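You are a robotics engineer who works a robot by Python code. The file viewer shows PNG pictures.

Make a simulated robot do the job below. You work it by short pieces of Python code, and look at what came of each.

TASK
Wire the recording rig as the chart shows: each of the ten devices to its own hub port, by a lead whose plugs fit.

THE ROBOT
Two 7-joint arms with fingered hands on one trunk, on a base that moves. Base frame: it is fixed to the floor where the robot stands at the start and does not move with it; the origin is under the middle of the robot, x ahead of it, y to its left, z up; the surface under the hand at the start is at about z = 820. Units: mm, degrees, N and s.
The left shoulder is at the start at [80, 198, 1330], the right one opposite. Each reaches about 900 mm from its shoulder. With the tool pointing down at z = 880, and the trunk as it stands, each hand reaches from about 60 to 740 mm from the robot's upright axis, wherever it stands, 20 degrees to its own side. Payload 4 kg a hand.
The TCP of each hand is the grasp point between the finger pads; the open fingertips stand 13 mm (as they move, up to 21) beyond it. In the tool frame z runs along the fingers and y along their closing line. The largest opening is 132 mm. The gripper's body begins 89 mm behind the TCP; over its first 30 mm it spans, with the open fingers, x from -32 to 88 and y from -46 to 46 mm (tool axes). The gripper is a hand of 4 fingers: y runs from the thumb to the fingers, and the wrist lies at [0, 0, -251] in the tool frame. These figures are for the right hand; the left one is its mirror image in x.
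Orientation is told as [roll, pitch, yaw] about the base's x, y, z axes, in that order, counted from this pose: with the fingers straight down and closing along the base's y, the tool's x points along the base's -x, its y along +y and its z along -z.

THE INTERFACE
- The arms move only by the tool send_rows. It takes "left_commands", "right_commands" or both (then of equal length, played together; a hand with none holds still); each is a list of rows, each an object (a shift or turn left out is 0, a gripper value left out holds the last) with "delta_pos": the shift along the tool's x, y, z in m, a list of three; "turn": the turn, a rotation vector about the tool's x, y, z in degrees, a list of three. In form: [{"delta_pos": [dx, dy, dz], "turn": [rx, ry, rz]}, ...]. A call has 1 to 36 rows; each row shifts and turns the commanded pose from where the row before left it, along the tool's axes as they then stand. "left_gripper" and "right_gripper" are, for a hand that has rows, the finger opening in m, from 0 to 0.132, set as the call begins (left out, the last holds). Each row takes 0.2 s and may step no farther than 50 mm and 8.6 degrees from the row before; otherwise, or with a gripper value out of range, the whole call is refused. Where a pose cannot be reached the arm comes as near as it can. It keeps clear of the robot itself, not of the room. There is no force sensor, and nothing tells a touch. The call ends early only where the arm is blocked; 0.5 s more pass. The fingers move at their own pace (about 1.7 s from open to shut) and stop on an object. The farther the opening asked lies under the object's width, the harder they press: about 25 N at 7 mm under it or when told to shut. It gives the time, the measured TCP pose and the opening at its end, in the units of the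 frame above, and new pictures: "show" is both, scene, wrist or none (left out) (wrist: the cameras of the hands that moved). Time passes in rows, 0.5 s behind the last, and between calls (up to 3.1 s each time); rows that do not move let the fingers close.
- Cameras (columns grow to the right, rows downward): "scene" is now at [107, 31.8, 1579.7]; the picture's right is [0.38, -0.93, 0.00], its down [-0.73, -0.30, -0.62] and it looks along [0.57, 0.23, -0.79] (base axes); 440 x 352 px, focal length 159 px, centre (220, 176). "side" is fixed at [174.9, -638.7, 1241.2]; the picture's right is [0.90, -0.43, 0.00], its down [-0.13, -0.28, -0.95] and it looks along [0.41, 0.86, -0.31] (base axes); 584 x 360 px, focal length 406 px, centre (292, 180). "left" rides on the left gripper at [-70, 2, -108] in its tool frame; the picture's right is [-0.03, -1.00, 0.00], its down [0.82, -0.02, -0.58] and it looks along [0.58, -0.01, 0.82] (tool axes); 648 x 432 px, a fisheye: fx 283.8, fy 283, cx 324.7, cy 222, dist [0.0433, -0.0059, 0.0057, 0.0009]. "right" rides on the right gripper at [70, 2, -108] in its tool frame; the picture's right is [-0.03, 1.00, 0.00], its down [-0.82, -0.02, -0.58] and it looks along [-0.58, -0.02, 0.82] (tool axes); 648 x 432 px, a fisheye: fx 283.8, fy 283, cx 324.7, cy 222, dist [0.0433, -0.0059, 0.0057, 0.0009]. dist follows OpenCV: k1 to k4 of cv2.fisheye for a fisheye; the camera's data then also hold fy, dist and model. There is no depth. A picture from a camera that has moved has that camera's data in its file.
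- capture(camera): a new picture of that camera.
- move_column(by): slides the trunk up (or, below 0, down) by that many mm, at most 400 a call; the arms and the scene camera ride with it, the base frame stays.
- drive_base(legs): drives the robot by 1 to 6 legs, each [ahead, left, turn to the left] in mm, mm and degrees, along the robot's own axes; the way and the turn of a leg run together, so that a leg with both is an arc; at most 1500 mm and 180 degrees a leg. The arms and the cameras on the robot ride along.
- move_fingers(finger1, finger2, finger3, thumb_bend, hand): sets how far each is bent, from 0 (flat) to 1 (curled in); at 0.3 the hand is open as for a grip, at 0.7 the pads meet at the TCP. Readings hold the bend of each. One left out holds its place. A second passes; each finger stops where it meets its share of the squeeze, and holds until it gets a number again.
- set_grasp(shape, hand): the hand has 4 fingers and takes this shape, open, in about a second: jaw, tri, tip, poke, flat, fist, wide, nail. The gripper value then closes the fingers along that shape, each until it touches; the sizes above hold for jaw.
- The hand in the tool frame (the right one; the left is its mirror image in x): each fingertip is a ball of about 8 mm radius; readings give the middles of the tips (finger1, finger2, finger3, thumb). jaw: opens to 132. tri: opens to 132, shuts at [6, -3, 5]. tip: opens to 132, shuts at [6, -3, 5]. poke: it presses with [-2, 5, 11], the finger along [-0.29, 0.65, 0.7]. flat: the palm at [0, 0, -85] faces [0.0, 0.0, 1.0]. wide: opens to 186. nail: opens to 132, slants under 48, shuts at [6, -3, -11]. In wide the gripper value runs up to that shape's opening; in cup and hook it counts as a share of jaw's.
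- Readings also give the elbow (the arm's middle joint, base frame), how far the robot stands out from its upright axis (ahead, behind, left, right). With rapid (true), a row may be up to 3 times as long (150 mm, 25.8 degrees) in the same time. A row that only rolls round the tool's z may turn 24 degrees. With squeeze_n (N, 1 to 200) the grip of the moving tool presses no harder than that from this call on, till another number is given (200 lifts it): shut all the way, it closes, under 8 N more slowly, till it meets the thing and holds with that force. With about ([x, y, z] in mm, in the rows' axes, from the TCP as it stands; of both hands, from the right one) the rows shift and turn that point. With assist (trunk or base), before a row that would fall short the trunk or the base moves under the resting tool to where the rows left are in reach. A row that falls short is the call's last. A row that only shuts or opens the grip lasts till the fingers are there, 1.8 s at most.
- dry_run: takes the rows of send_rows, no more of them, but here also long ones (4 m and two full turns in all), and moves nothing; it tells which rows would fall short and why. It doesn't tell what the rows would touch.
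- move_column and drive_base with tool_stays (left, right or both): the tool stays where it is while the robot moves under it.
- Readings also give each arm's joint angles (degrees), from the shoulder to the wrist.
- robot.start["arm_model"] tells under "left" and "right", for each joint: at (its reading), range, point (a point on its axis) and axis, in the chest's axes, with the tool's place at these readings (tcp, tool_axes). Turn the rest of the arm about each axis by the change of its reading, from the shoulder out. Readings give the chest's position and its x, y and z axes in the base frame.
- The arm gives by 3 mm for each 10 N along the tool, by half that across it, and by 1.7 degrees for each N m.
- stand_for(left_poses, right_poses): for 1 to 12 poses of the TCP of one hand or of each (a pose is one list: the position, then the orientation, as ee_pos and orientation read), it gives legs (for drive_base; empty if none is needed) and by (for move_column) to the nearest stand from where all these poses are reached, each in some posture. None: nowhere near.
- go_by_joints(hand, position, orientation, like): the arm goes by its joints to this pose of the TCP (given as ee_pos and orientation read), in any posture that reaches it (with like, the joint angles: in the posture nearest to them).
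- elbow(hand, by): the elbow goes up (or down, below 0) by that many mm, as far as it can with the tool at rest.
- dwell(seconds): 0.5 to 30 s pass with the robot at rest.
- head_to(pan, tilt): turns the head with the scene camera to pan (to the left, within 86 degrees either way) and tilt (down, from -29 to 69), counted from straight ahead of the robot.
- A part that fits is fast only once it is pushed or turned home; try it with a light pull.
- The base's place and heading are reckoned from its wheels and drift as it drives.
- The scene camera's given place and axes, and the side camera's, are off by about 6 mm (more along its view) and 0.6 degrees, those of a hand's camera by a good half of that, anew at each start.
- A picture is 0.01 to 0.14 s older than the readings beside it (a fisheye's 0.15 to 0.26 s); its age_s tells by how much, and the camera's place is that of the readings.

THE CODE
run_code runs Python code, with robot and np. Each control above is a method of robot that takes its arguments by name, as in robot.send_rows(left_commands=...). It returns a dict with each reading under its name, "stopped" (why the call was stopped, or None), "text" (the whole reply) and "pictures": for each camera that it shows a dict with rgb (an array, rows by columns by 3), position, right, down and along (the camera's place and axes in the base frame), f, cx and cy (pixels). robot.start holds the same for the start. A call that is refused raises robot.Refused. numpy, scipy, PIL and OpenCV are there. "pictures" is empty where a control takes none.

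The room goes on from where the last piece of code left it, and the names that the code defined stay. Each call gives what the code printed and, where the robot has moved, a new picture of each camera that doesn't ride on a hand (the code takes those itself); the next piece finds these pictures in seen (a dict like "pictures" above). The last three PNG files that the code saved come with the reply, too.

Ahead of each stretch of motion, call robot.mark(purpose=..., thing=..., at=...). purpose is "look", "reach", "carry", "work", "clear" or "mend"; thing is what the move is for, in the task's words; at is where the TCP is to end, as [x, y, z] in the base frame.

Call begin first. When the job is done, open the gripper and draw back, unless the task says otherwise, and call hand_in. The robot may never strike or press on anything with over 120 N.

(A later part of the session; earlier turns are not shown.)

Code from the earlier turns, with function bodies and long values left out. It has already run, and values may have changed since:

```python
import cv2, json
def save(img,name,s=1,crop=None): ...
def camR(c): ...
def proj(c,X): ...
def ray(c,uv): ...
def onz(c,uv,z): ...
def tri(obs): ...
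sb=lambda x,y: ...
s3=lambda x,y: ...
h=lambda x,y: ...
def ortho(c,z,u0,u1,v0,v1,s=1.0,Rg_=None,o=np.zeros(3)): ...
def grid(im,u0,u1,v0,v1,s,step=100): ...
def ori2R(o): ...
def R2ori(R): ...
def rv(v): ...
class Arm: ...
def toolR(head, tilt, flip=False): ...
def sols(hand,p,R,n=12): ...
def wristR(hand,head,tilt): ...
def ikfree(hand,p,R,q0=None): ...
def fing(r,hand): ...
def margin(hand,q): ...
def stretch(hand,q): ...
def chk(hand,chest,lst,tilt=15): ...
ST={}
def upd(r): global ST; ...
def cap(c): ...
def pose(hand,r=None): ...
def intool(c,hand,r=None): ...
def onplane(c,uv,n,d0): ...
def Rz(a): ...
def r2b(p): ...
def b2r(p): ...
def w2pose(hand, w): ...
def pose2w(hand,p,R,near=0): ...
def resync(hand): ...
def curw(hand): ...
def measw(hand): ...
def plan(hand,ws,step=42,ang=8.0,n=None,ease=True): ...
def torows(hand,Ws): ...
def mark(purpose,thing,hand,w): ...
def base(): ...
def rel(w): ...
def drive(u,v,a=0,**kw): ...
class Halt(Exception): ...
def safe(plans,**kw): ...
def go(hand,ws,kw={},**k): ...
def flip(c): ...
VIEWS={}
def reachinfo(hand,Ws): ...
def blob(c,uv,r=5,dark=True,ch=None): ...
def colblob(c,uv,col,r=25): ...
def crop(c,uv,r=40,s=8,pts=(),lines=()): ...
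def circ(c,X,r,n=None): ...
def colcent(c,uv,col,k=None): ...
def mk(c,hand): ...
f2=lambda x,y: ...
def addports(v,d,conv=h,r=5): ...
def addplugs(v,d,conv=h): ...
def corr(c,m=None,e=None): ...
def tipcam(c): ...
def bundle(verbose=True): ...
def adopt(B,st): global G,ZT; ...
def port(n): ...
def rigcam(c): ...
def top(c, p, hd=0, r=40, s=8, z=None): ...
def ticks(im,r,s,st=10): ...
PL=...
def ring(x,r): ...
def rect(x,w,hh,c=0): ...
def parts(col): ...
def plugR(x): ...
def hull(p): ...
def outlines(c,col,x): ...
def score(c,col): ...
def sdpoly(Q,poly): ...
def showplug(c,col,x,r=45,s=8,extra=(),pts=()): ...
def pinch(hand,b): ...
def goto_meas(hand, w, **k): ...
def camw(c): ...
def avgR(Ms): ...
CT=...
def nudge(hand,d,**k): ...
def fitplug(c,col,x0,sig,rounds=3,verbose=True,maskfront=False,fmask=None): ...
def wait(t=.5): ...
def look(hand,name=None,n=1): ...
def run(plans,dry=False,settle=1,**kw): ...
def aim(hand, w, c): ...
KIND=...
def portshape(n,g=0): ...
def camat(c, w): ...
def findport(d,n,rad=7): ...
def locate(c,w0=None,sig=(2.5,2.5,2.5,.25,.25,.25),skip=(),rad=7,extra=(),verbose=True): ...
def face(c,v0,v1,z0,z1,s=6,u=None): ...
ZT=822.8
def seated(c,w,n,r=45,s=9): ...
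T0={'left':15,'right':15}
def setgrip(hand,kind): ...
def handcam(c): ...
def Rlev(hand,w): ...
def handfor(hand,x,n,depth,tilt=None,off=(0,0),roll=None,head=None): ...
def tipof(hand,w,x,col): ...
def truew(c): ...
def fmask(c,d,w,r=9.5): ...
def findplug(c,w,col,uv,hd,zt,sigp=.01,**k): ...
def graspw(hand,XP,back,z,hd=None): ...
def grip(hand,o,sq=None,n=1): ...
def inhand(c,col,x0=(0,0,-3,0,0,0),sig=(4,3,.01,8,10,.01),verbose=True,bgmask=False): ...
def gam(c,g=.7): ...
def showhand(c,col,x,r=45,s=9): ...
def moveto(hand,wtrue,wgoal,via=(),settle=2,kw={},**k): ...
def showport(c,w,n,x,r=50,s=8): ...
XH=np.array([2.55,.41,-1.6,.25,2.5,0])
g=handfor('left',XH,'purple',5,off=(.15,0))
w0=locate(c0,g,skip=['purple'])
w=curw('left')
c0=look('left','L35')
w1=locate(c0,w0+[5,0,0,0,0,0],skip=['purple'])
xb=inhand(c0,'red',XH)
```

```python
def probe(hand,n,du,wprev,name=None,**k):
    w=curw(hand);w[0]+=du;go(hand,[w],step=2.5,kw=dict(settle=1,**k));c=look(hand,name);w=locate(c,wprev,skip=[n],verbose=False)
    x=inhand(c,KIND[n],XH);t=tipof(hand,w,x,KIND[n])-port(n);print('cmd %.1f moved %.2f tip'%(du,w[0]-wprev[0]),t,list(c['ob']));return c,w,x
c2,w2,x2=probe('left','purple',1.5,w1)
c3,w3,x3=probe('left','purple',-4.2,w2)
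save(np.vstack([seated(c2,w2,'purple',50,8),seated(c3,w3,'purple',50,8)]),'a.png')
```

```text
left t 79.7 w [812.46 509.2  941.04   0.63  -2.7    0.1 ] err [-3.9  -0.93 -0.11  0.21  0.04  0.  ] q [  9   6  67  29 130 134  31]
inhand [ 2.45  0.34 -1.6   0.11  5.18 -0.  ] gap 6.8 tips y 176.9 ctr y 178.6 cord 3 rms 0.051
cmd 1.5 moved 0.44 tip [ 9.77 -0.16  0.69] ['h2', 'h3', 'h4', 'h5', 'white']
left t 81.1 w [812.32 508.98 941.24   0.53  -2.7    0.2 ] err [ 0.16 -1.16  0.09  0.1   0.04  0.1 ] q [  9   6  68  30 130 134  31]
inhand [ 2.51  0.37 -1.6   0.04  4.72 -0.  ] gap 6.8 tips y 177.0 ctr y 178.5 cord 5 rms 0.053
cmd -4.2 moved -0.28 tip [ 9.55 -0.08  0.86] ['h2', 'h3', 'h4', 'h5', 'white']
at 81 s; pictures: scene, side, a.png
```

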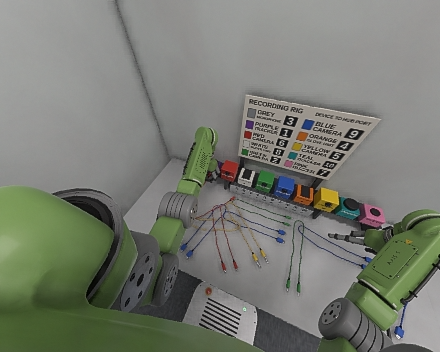

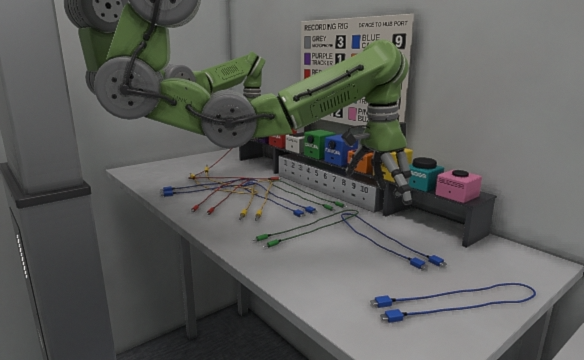

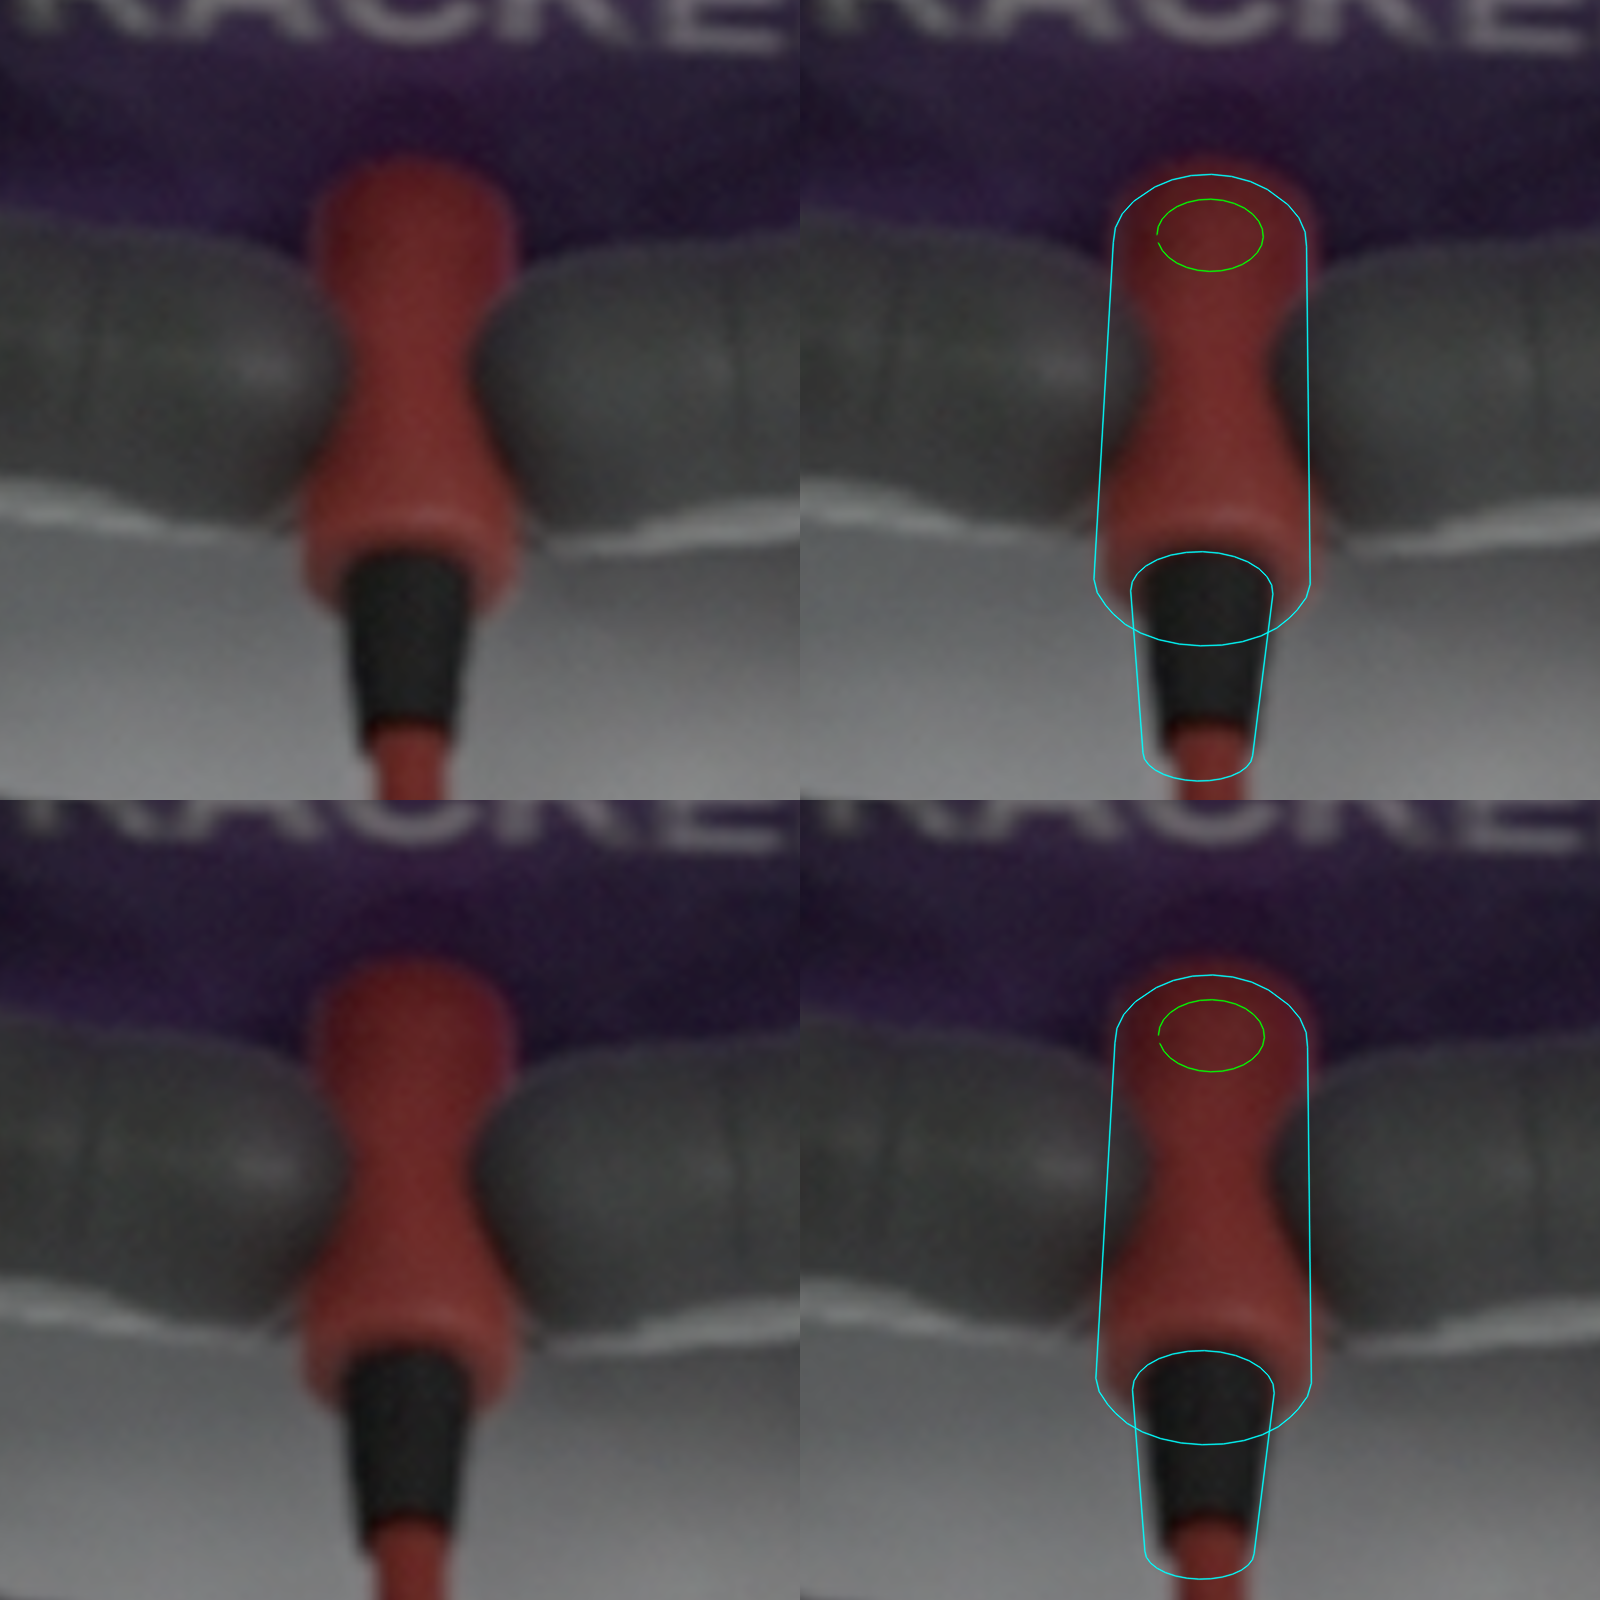

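```python
w=curw('left');w[0]+=.8;mark('clear','red lead in the purple tracker','left',w+[-40,-30,30,0,0,0])
run({'left':np.array([w,w])},settle=0,left_gripper=0.022);fing(ST,'left')
c4=look('left','L36');w4=locate(c4,w3,skip=['purple'])
go('left',[w+[-4,0,22,0,0,0],[740,400,965,-20,0,0]],step=30,kw=dict(settle=1))
c0=look('left','L37');w0=locate(c0)
save(seated(c4,w4,'purple',50,8),'a.png');save(c0['rgb'],'b.png',2.5)
```

```text
left t 82.3 w [814.18 508.12 940.61   0.53  -2.8    0.2 ] err [ 1.23 -2.02 -0.54  0.1  -0.06  0.1 ] q [  9   6  68  29 130 134  31]
left nail 22.5 [0.69, 0.69, 0.69, 0.53] [[-17.2, 19.5, -11.3], [17.6, 18.7, -9.5], [17.9, -18.9, -10.0], [-18.7, -20.5, -11.4]] None
loc [816.88 509.41 941.01   0.07  -2.66   0.17] +- [0.42 0.41 0.43 0.09 0.11 0.08] vs read [ 2.53 -0.94  0.23 -0.08 -0.08 -0.02] {'h1': [0.0, -0.0], 'h2': [0.0, 0.0], 'h3': [0.1, -0.0], 'h4': [0.0, -0.0], 'h5': [-0.1, 0.1], 'white': [-0.0, -0.0]}
left t 84.4 w [739.67 398.22 965.47 -19.96  -0.1    0.  ] err [-0.33 -1.78  0.47  0.04 -0.1   0.  ] q [ -4 -22  88  44 124 143  17]
loc [743.01 398.49 964.02 -20.48   0.04  -0.05] +- [0.18 0.14 0.25 0.04 0.14 0.06] vs read [ 2.59  0.43  0.4  -0.49  0.09  0.04] {'h1': [-0.1, 0.0], 'yellow': [0.0, 0.1], 'white': [0.1, -0.1], 'red': [-0.0, -0.0], 'grey': [0.1, 0.0]}
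at 84 s; pictures: scene, side, a.png, b.png
```

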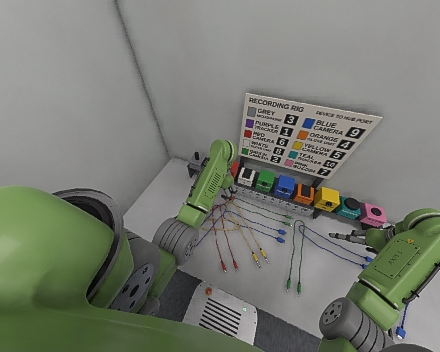

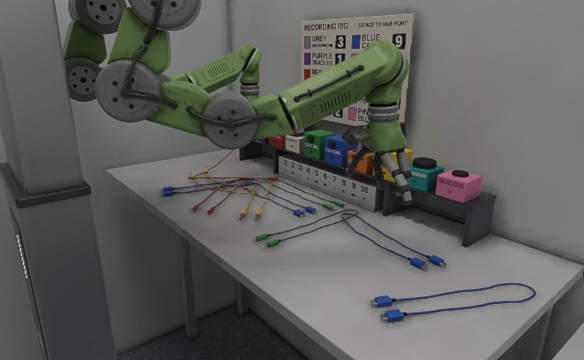

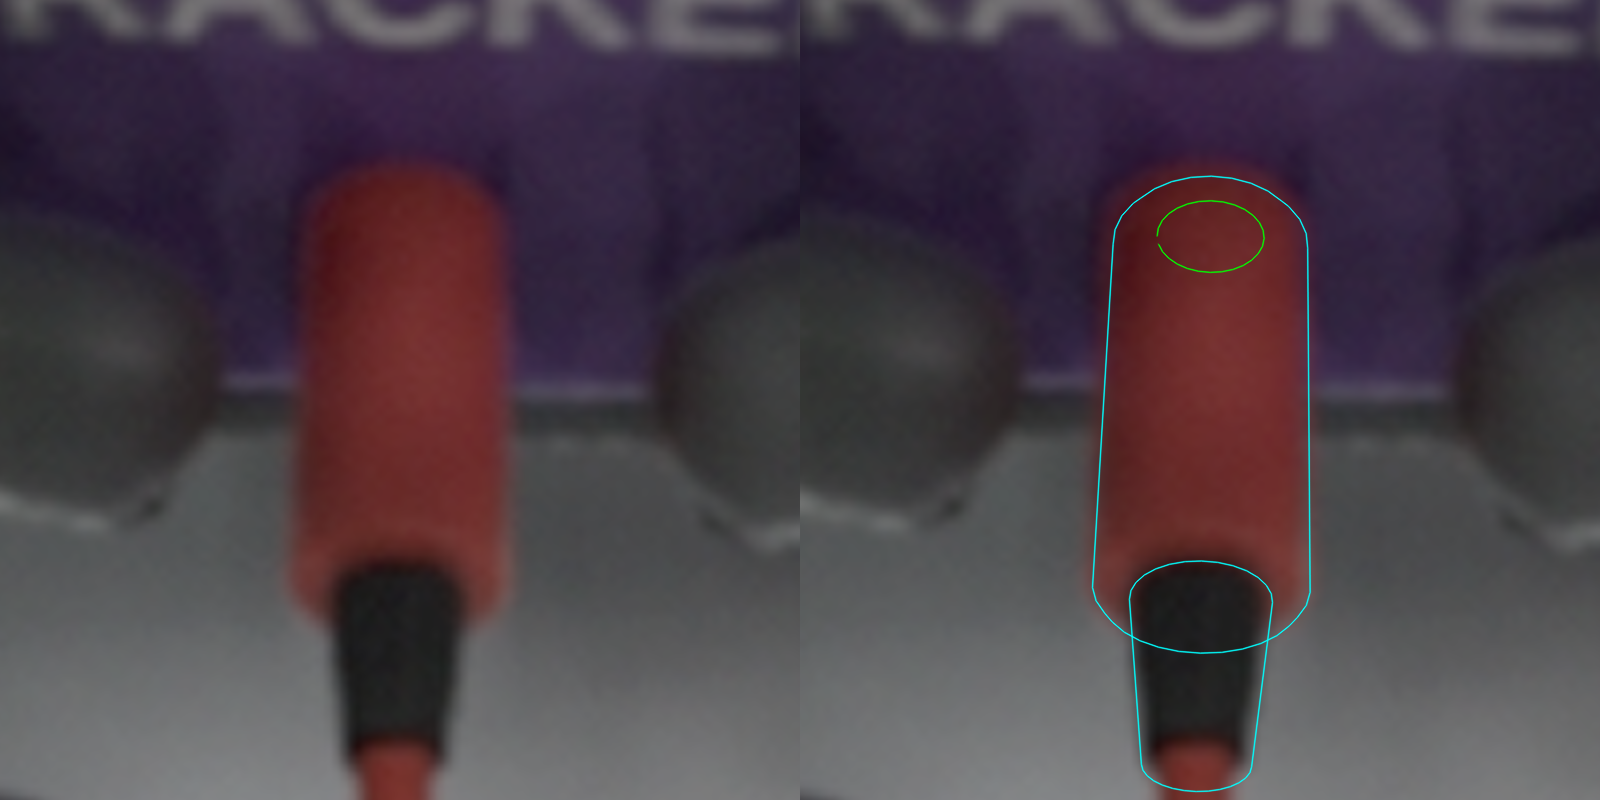

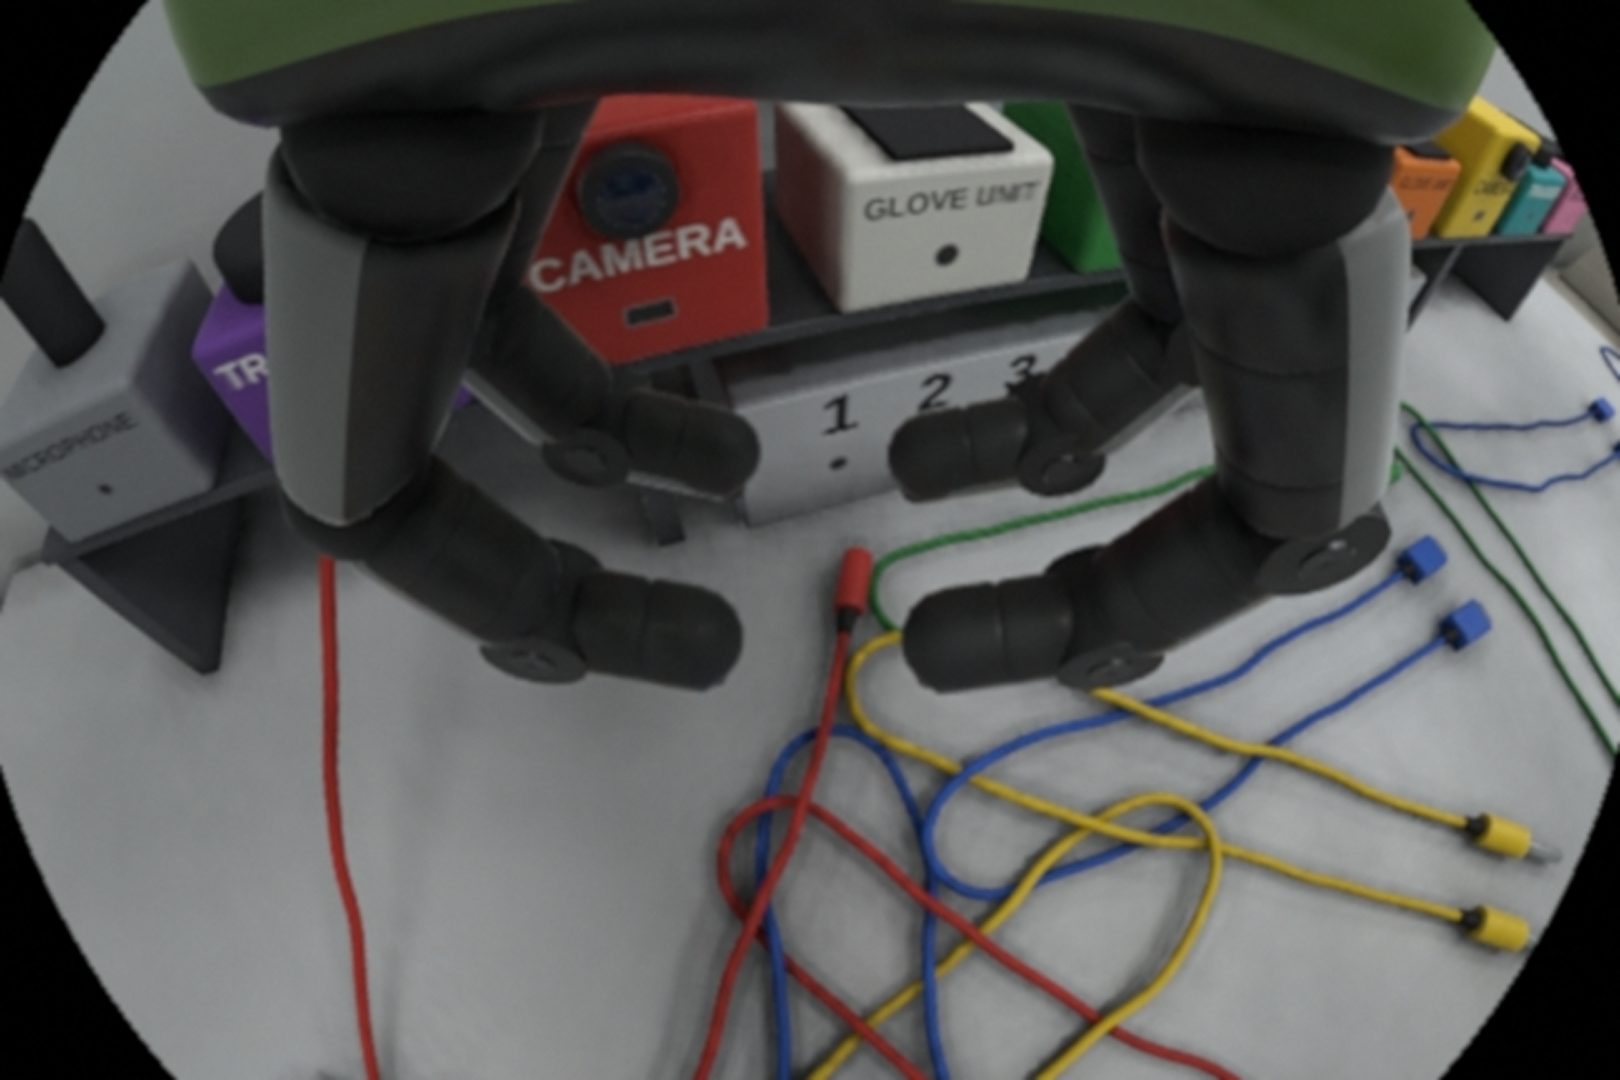

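```python
x4=inhand(c4,'red',XH);print(tipof('left',w4,x4,'red')-port('purple'))
d=camat(c4,w4);fitplug(d,'red',np.r_[port('purple')-[13,0,0],0,0,0],[3,3,3,3,.01,.01]);fitplug(d,'red',np.r_[port('purple')-[13,0,0],0,0,0],[3,3,.01,3,5,.01])
XP=findplug(c0,w0,'red',(853/2.5,580/2.5),-28,ZT)
d=camat(c0,w0);b=(640,850,200,480)
save(grid(ortho(d,ZT+2,*b,4,np.eye(3)),*b,4,20),'a.png')
```

```text
inhand [-0.59  1.72 -1.6   0.45  5.35 -0.  ] gap 21.7 tips y 182.7 ctr y 183.5 cord 0 rms 0.052
[8.97 0.43 1.45]
plug [814.43 511.09 941.53   0.49   0.     0.  ] +- [0.15 0.02 0.2  0.1  0.01 0.01] rms 0.046
plug [816.53 511.12 939.01   0.51   2.81  -0.  ] +- [0.05 0.02 0.01 0.1  0.27 0.01] rms 0.045
plug [788.95 367.34 828.6  -29.58  -0.    -0.  ] +- [0.11 0.08 0.01 0.32 0.01 0.01] rms 0.058
at 84 s; pictures: a.png
```

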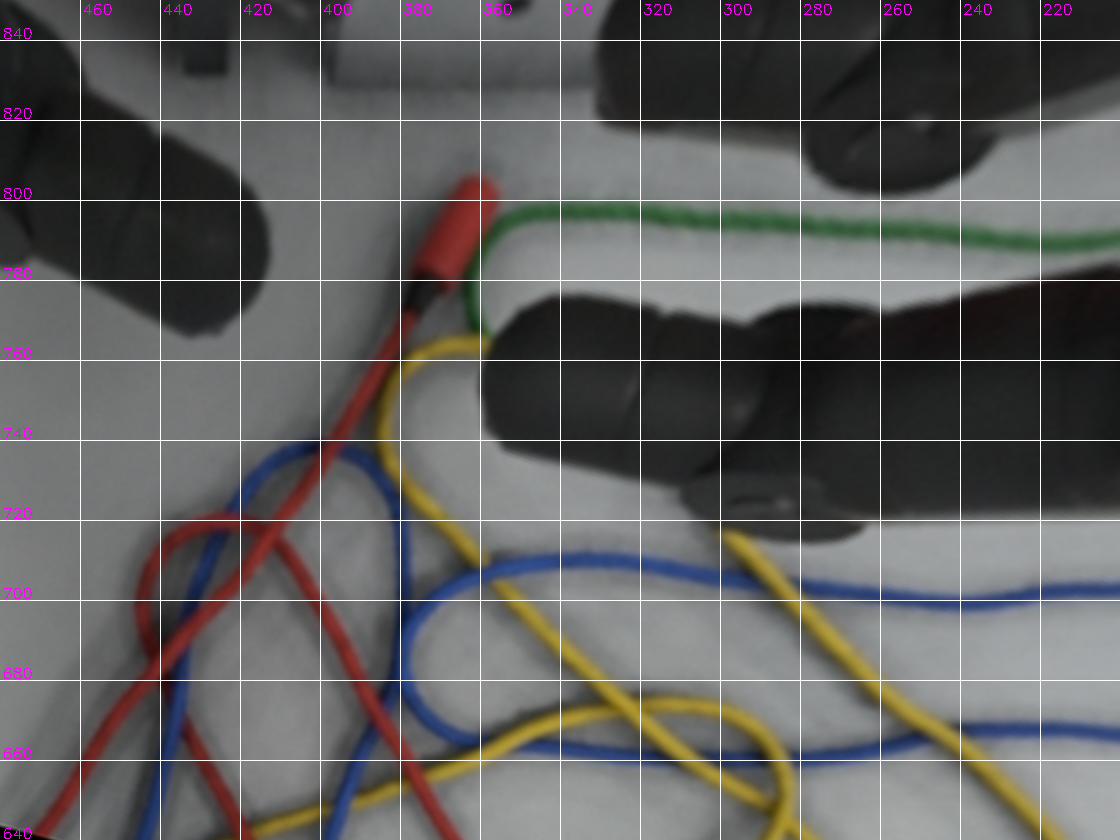

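```python
def toolcam(c):
    d=dict(c);d['position']=CT[c['hand']][0];d['right'],d['down'],d['along']=CT[c['hand']][1].T;return corr(d)
def prof(c,x):
    d=toolcam(c);Y,Z=np.meshgrid(np.arange(-80,80,1/5),np.arange(-60,20,1/5));p=proj(d,np.c_[np.full(Y.size,x),Y.ravel(),Z.ravel()]).astype(np.float32)
    im=cv2.remap(gam(c,.55)['rgb'],p[:,0].reshape(Y.shape)-.5,p[:,1].reshape(Y.shape)-.5,cv2.INTER_CUBIC)
    for y in range(-80,81,10):
        for z in range(-60,21,10): cv2.drawMarker(im,((y+80)*5,(z+60)*5),(255,0,255) if y and z else (0,255,255),cv2.MARKER_CROSS,5,1)
    for t in c['tips'][1:3]: cv2.circle(im,(int((t[1]+80)*5),int((t[2]+60)*5)),40,(0,255,0),1)
    return im
save(np.vstack([np.hstack([prof(VIEWS['L28'],8),prof(VIEWS['L28'],-28)]),np.hstack([prof(VIEWS['L31'],8),prof(VIEWS['L31'],-28)]),np.hstack([prof(VIEWS['L4'],8),prof(VIEWS['L25'],8)])]),'a.png')
```

```text
at 84 s; pictures: a.png
```

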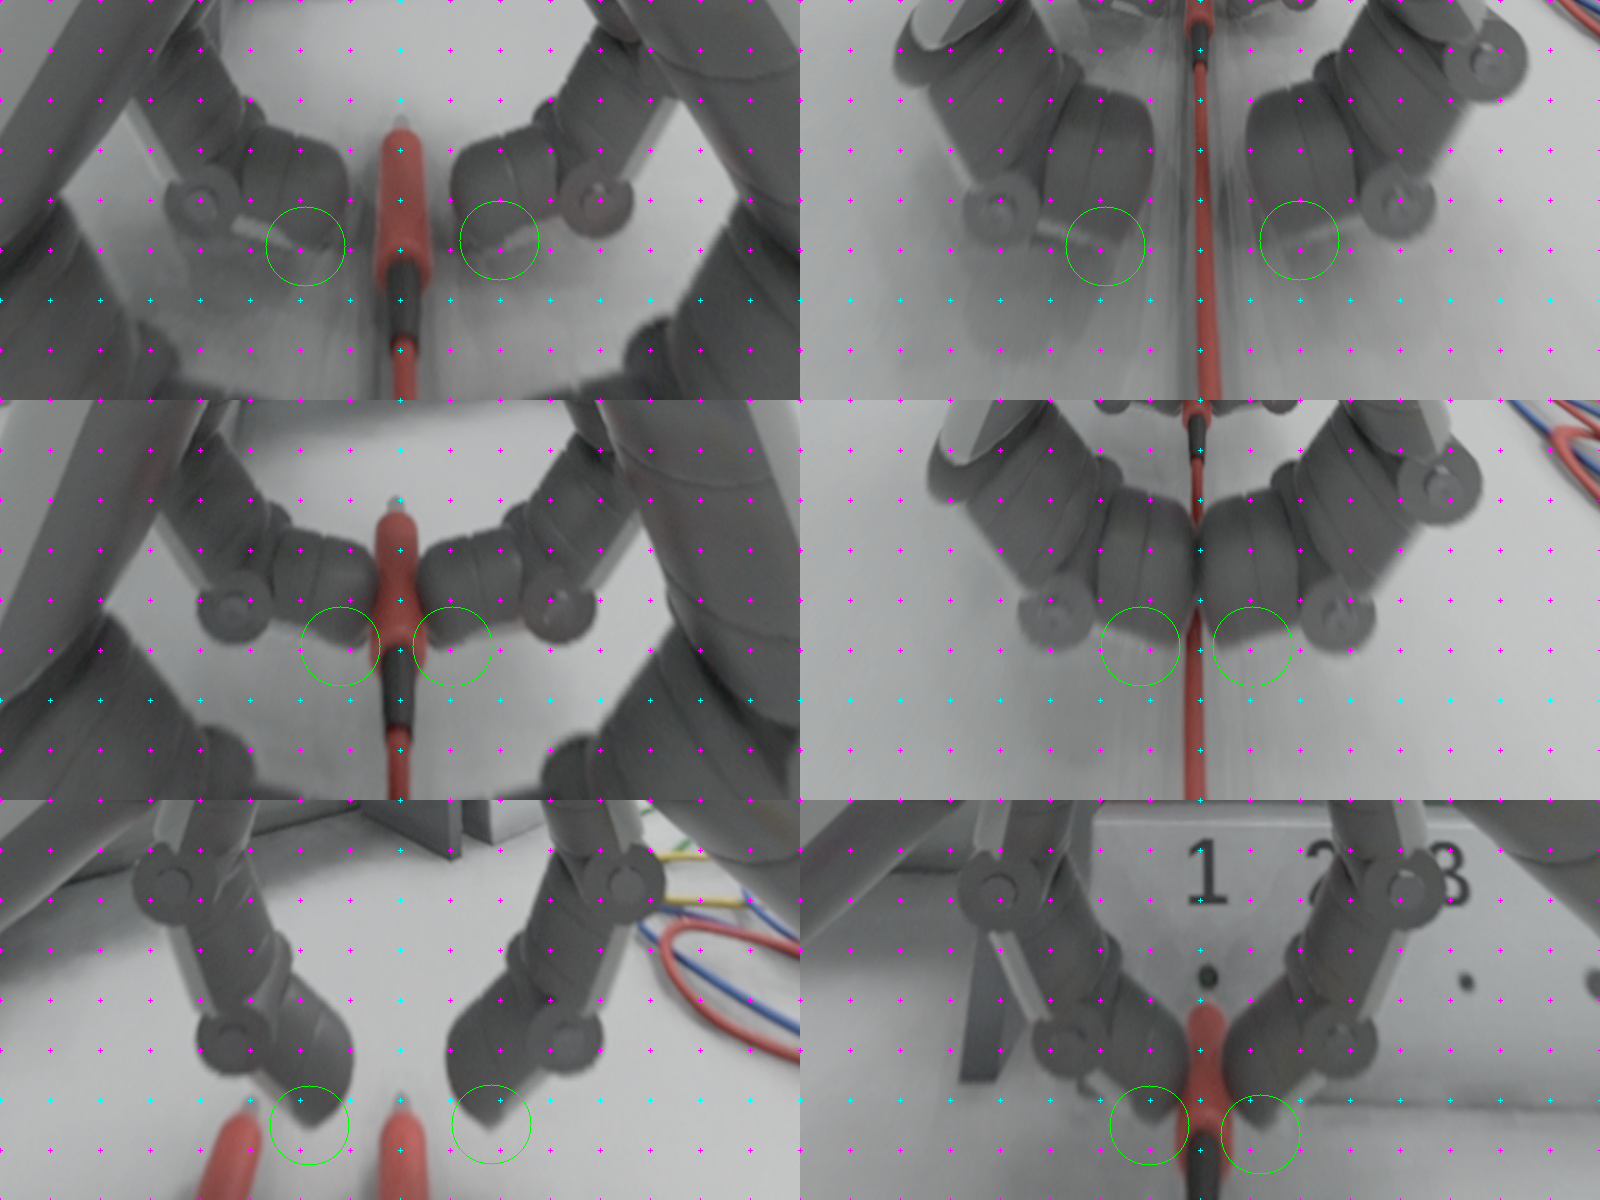

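```python
resync('right');setgrip('right','nail');T0['right']=0
g=[751,78,868,-88,0,0];mark('reach','green lead, first plug','right',g)
r=upd(robot.set_grasp(shape='nail',hand='right'))
go('right',[[715,-40,930,-50,2,0],g],step=30,kw=dict(settle=2,right_gripper=0.018,squeeze_n=5));fing(ST,'right')
c0=look('right','R4');w0=locate(c0);save(c0['rgb'],'a.png',2.5)
```

```text
right t 88.1 w [749.79  78.28 866.19 -88.06   0.3    0.  ] err [-1.21  0.28 -1.81 -0.06  0.3   0.  ] q [ -8  -2  43  66 129 136 136]
right nail 17.5 [0.71, 0.71, 0.71, 0.54] [[17.7, 15.8, -11.0], [-17.9, 15.5, -11.1], [-18.3, -15.9, -10.8], [18.1, -18.8, -10.6]] None
loc [750.26  77.27 865.99 -87.89   0.4   -0.1 ] +- [0.36 0.3  0.54 0.19 0.22 0.25] vs read [ 0.73 -0.25  0.23  0.04  0.03  0.  ] {'h6': [0.0, 0.0], 'h7': [-0.0, -0.0]}
at 88 s; pictures: scene, side, a.png
```

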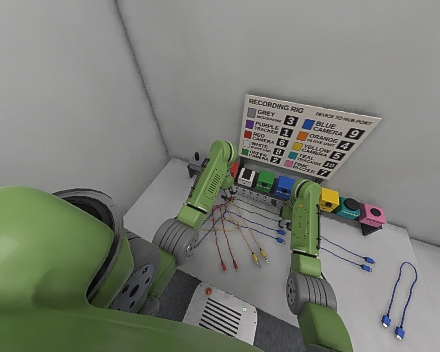

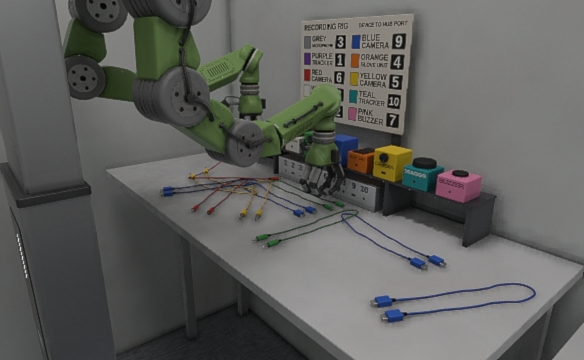

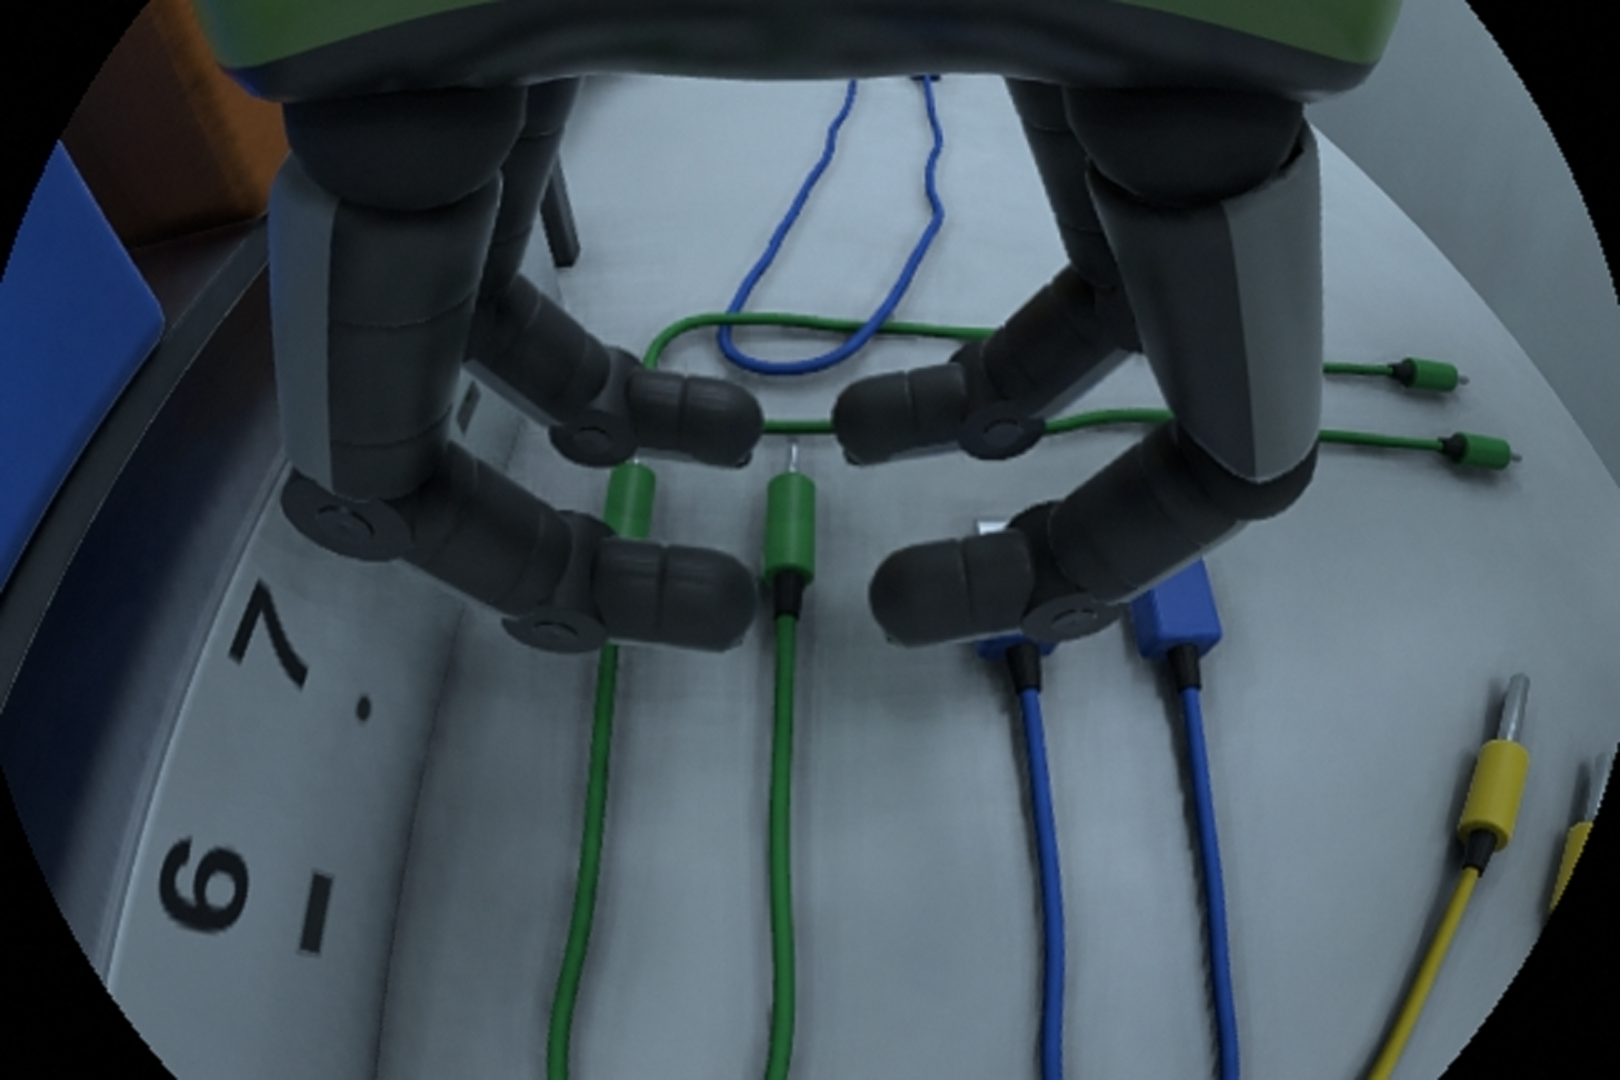

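```python
XP=findplug(c0,w0,'green',(791/2.5,527/2.5),-88,ZT)
findplug(c0,w0,'green',XP[:3],-88,ZT,sigp=5)
g=graspw('right',XP,3.5,831.7);g[5]=3.2;mark('reach','green lead, first plug','right',g)
moveto('right',w0,g,via=[g+[0,0,13,0,0,0]],step=9);fing(ST,'right')
ca=look('right','R5');wa=locate(ca,g);xa=inhand(ca,'green',(3.5,0,ZT+5.8-wa[2],0,0,0))
save(gam(ca)['rgb'],'a.png',4,(160,110,480,330))
```

```text
plug [751.81  74.91 828.6  -90.76   0.    -0.  ] +- [0.03 0.05 0.01 0.13 0.01 0.01] rms 0.055
plug [751.81  74.88 828.6  -90.77   0.54  -0.  ] +- [0.03 0.06 0.01 0.13 0.34 0.01] rms 0.054
right t 89.8 w [752.63  79.67 836.39 -90.98  -0.3    3.3 ] err [ 0.03  0.52  2.68 -0.1   0.1   0.  ] q [ -8  -2  36  70 136 125 146]
right nail 17.6 [0.7, 0.7, 0.71, 0.54] [[18.2, 17.7, -11.0], [-17.1, 16.7, -11.5], [-18.3, -15.9, -10.8], [17.8, -16.8, -10.1]] None
loc [753.16  78.22 835.36 -90.82  -0.07   3.23] +- [0.32 0.25 0.45 0.2  0.21 0.25] vs read [ 1.3  -0.19  3.66 -0.06 -0.07  0.03] {'h6': [-0.0, 0.0], 'h7': [0.0, -0.0]}
inhand [ 3.4  -1.66 -6.76  0.2   0.8   0.  ] gap 17.3 tips y 170.5 ctr y 174.3 cord 1 rms 0.045
at 90 s; pictures: scene, side, a.png
```

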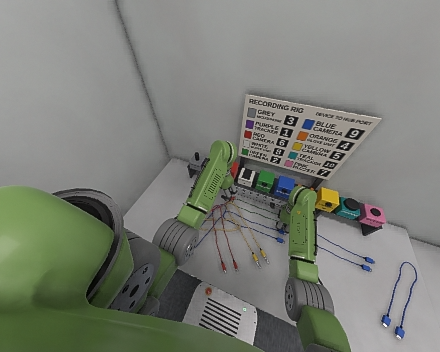

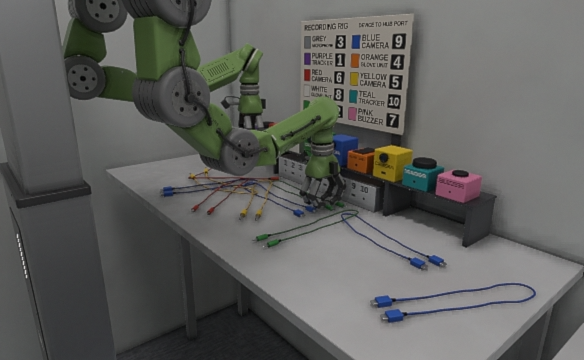

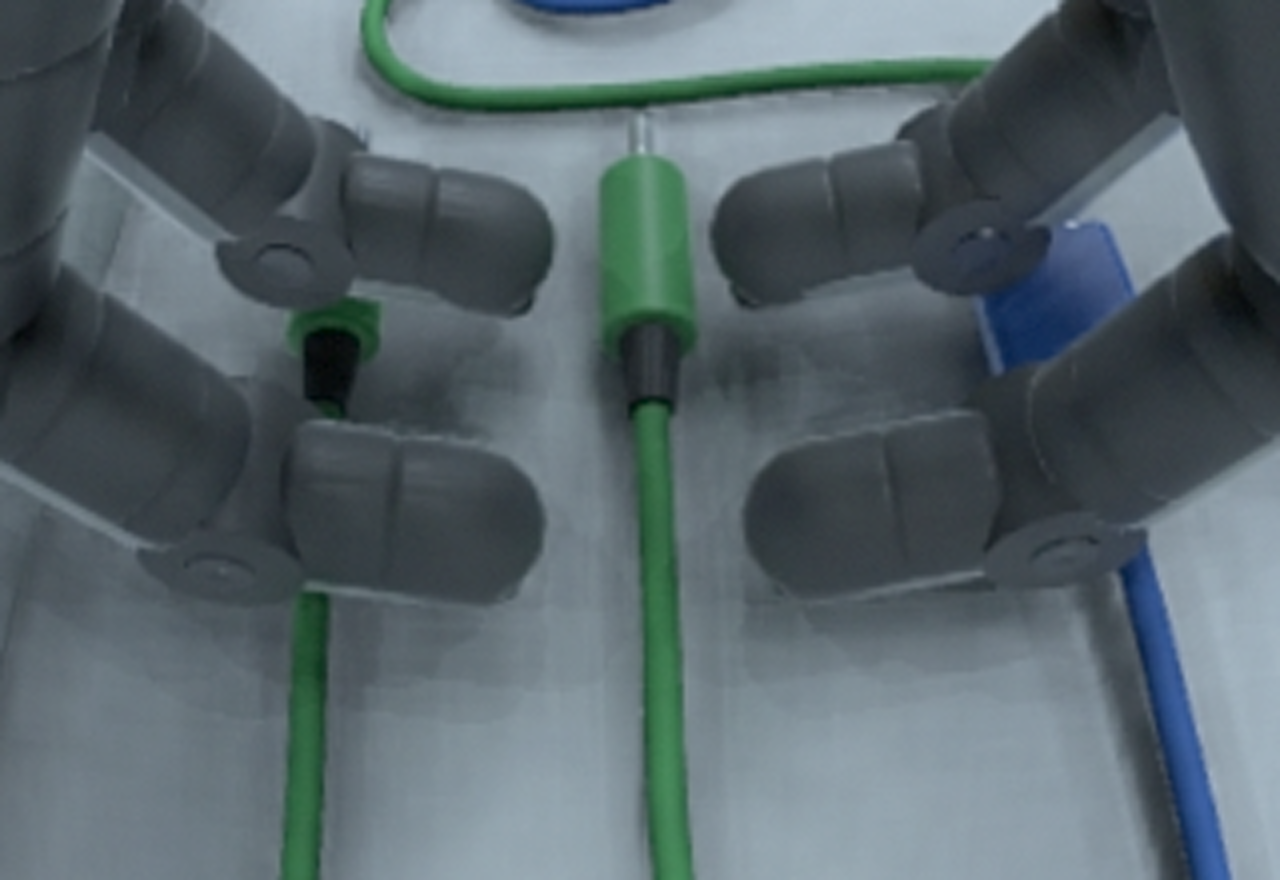

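```python
d4=camat(VIEWS['R4'],w0);d5=camat(ca,wa)
for hh,ww in [(4.5,8.5),(5,8.5),(5.5,8.5),(6,8.5),(5,9),(6,9),(5,8)]:
    PL['blue'].update(r=hh,w=ww);print(hh,ww,end=' ');fitplug(rigcam(VIEWS['R3']),'blue',[682.2,-256.9,ZT+hh,-92,0,0],[5,5,.01,10,.01,.01]);print('     ',end=' ');fitplug(rigcam(VIEWS['R3']),'blue',[701,95,ZT+hh,-92,0,0],[5,5,.01,10,.01,.01])
PL['blue'].update(r=5,w=8.5)
save(np.hstack([crop(gam(VIEWS['R4']),(445,245),50,9),crop(gam(VIEWS['R3']),(72,360),50,9)]),'a.png')
save(np.hstack([ticks(top(d_,[750,85,ZT+10],-90,80,5),80,5) for d_ in [gam(d4),gam(d5)]]),'b.png')
```

```text
4.5 8.5 plug [ 682.34 -257.35  827.3   -92.65    0.     -0.  ] +- [0.06 0.08 0.01 0.27 0.01 0.01] rms 0.078
      plug [701.5   92.15 827.3  -89.82   0.     0.  ] +- [0.07 0.11 0.01 0.47 0.01 0.01] rms 0.146
5 8.5 plug [ 682.11 -256.98  827.8   -92.7    -0.     -0.  ] +- [0.06 0.07 0.01 0.27 0.01 0.01] rms 0.077
      plug [701.24  91.49 827.8  -89.43   0.     0.  ] +- [0.07 0.11 0.01 0.45 0.01 0.01] rms 0.147
5.5 8.5 plug [ 681.9  -256.69  828.3   -92.77   -0.     -0.  ] +- [0.06 0.07 0.01 0.27 0.01 0.01] rms 0.083
      plug [700.94  90.64 828.3  -89.71   0.     0.  ] +- [0.07 0.11 0.01 0.43 0.01 0.01] rms 0.154
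6 8.5 plug [ 681.74 -256.31  828.8   -92.75   -0.      0.  ] +- [0.06 0.07 0.01 0.26 0.01 0.01] rms 0.092
      plug [700.7   90.32 828.8  -90.33   0.     0.  ] +- [0.07 0.11 0.01 0.42 0.01 0.01] rms 0.165
5 9 plug [ 682.15 -256.98  827.8   -92.62   -0.      0.  ] +- [0.06 0.07 0.01 0.26 0.01 0.01] rms 0.082
      plug [701.19  91.5  827.8  -90.     0.     0.  ] +- [0.07 0.11 0.01 0.45 0.01 0.01] rms 0.148
6 9 plug [ 681.72 -256.29  828.8   -92.59   -0.      0.  ] +- [0.06 0.07 0.01 0.26 0.01 0.01] rms 0.108
      plug [700.74  90.32 828.8  -90.73   0.     0.  ] +- [0.07 0.1  0.01 0.42 0.01 0.01] rms 0.17
5 8 plug [ 682.17 -257.01  827.8   -92.7    -0.     -0.  ] +- [0.06 0.08 0.01 0.26 0.01 0.01] rms 0.093
      plug [701.27  91.44 827.8  -88.51   0.     0.  ] +- [0.07 0.11 0.01 0.47 0.01 0.01] rms 0.16
at 90 s; pictures: a.png, b.png
```

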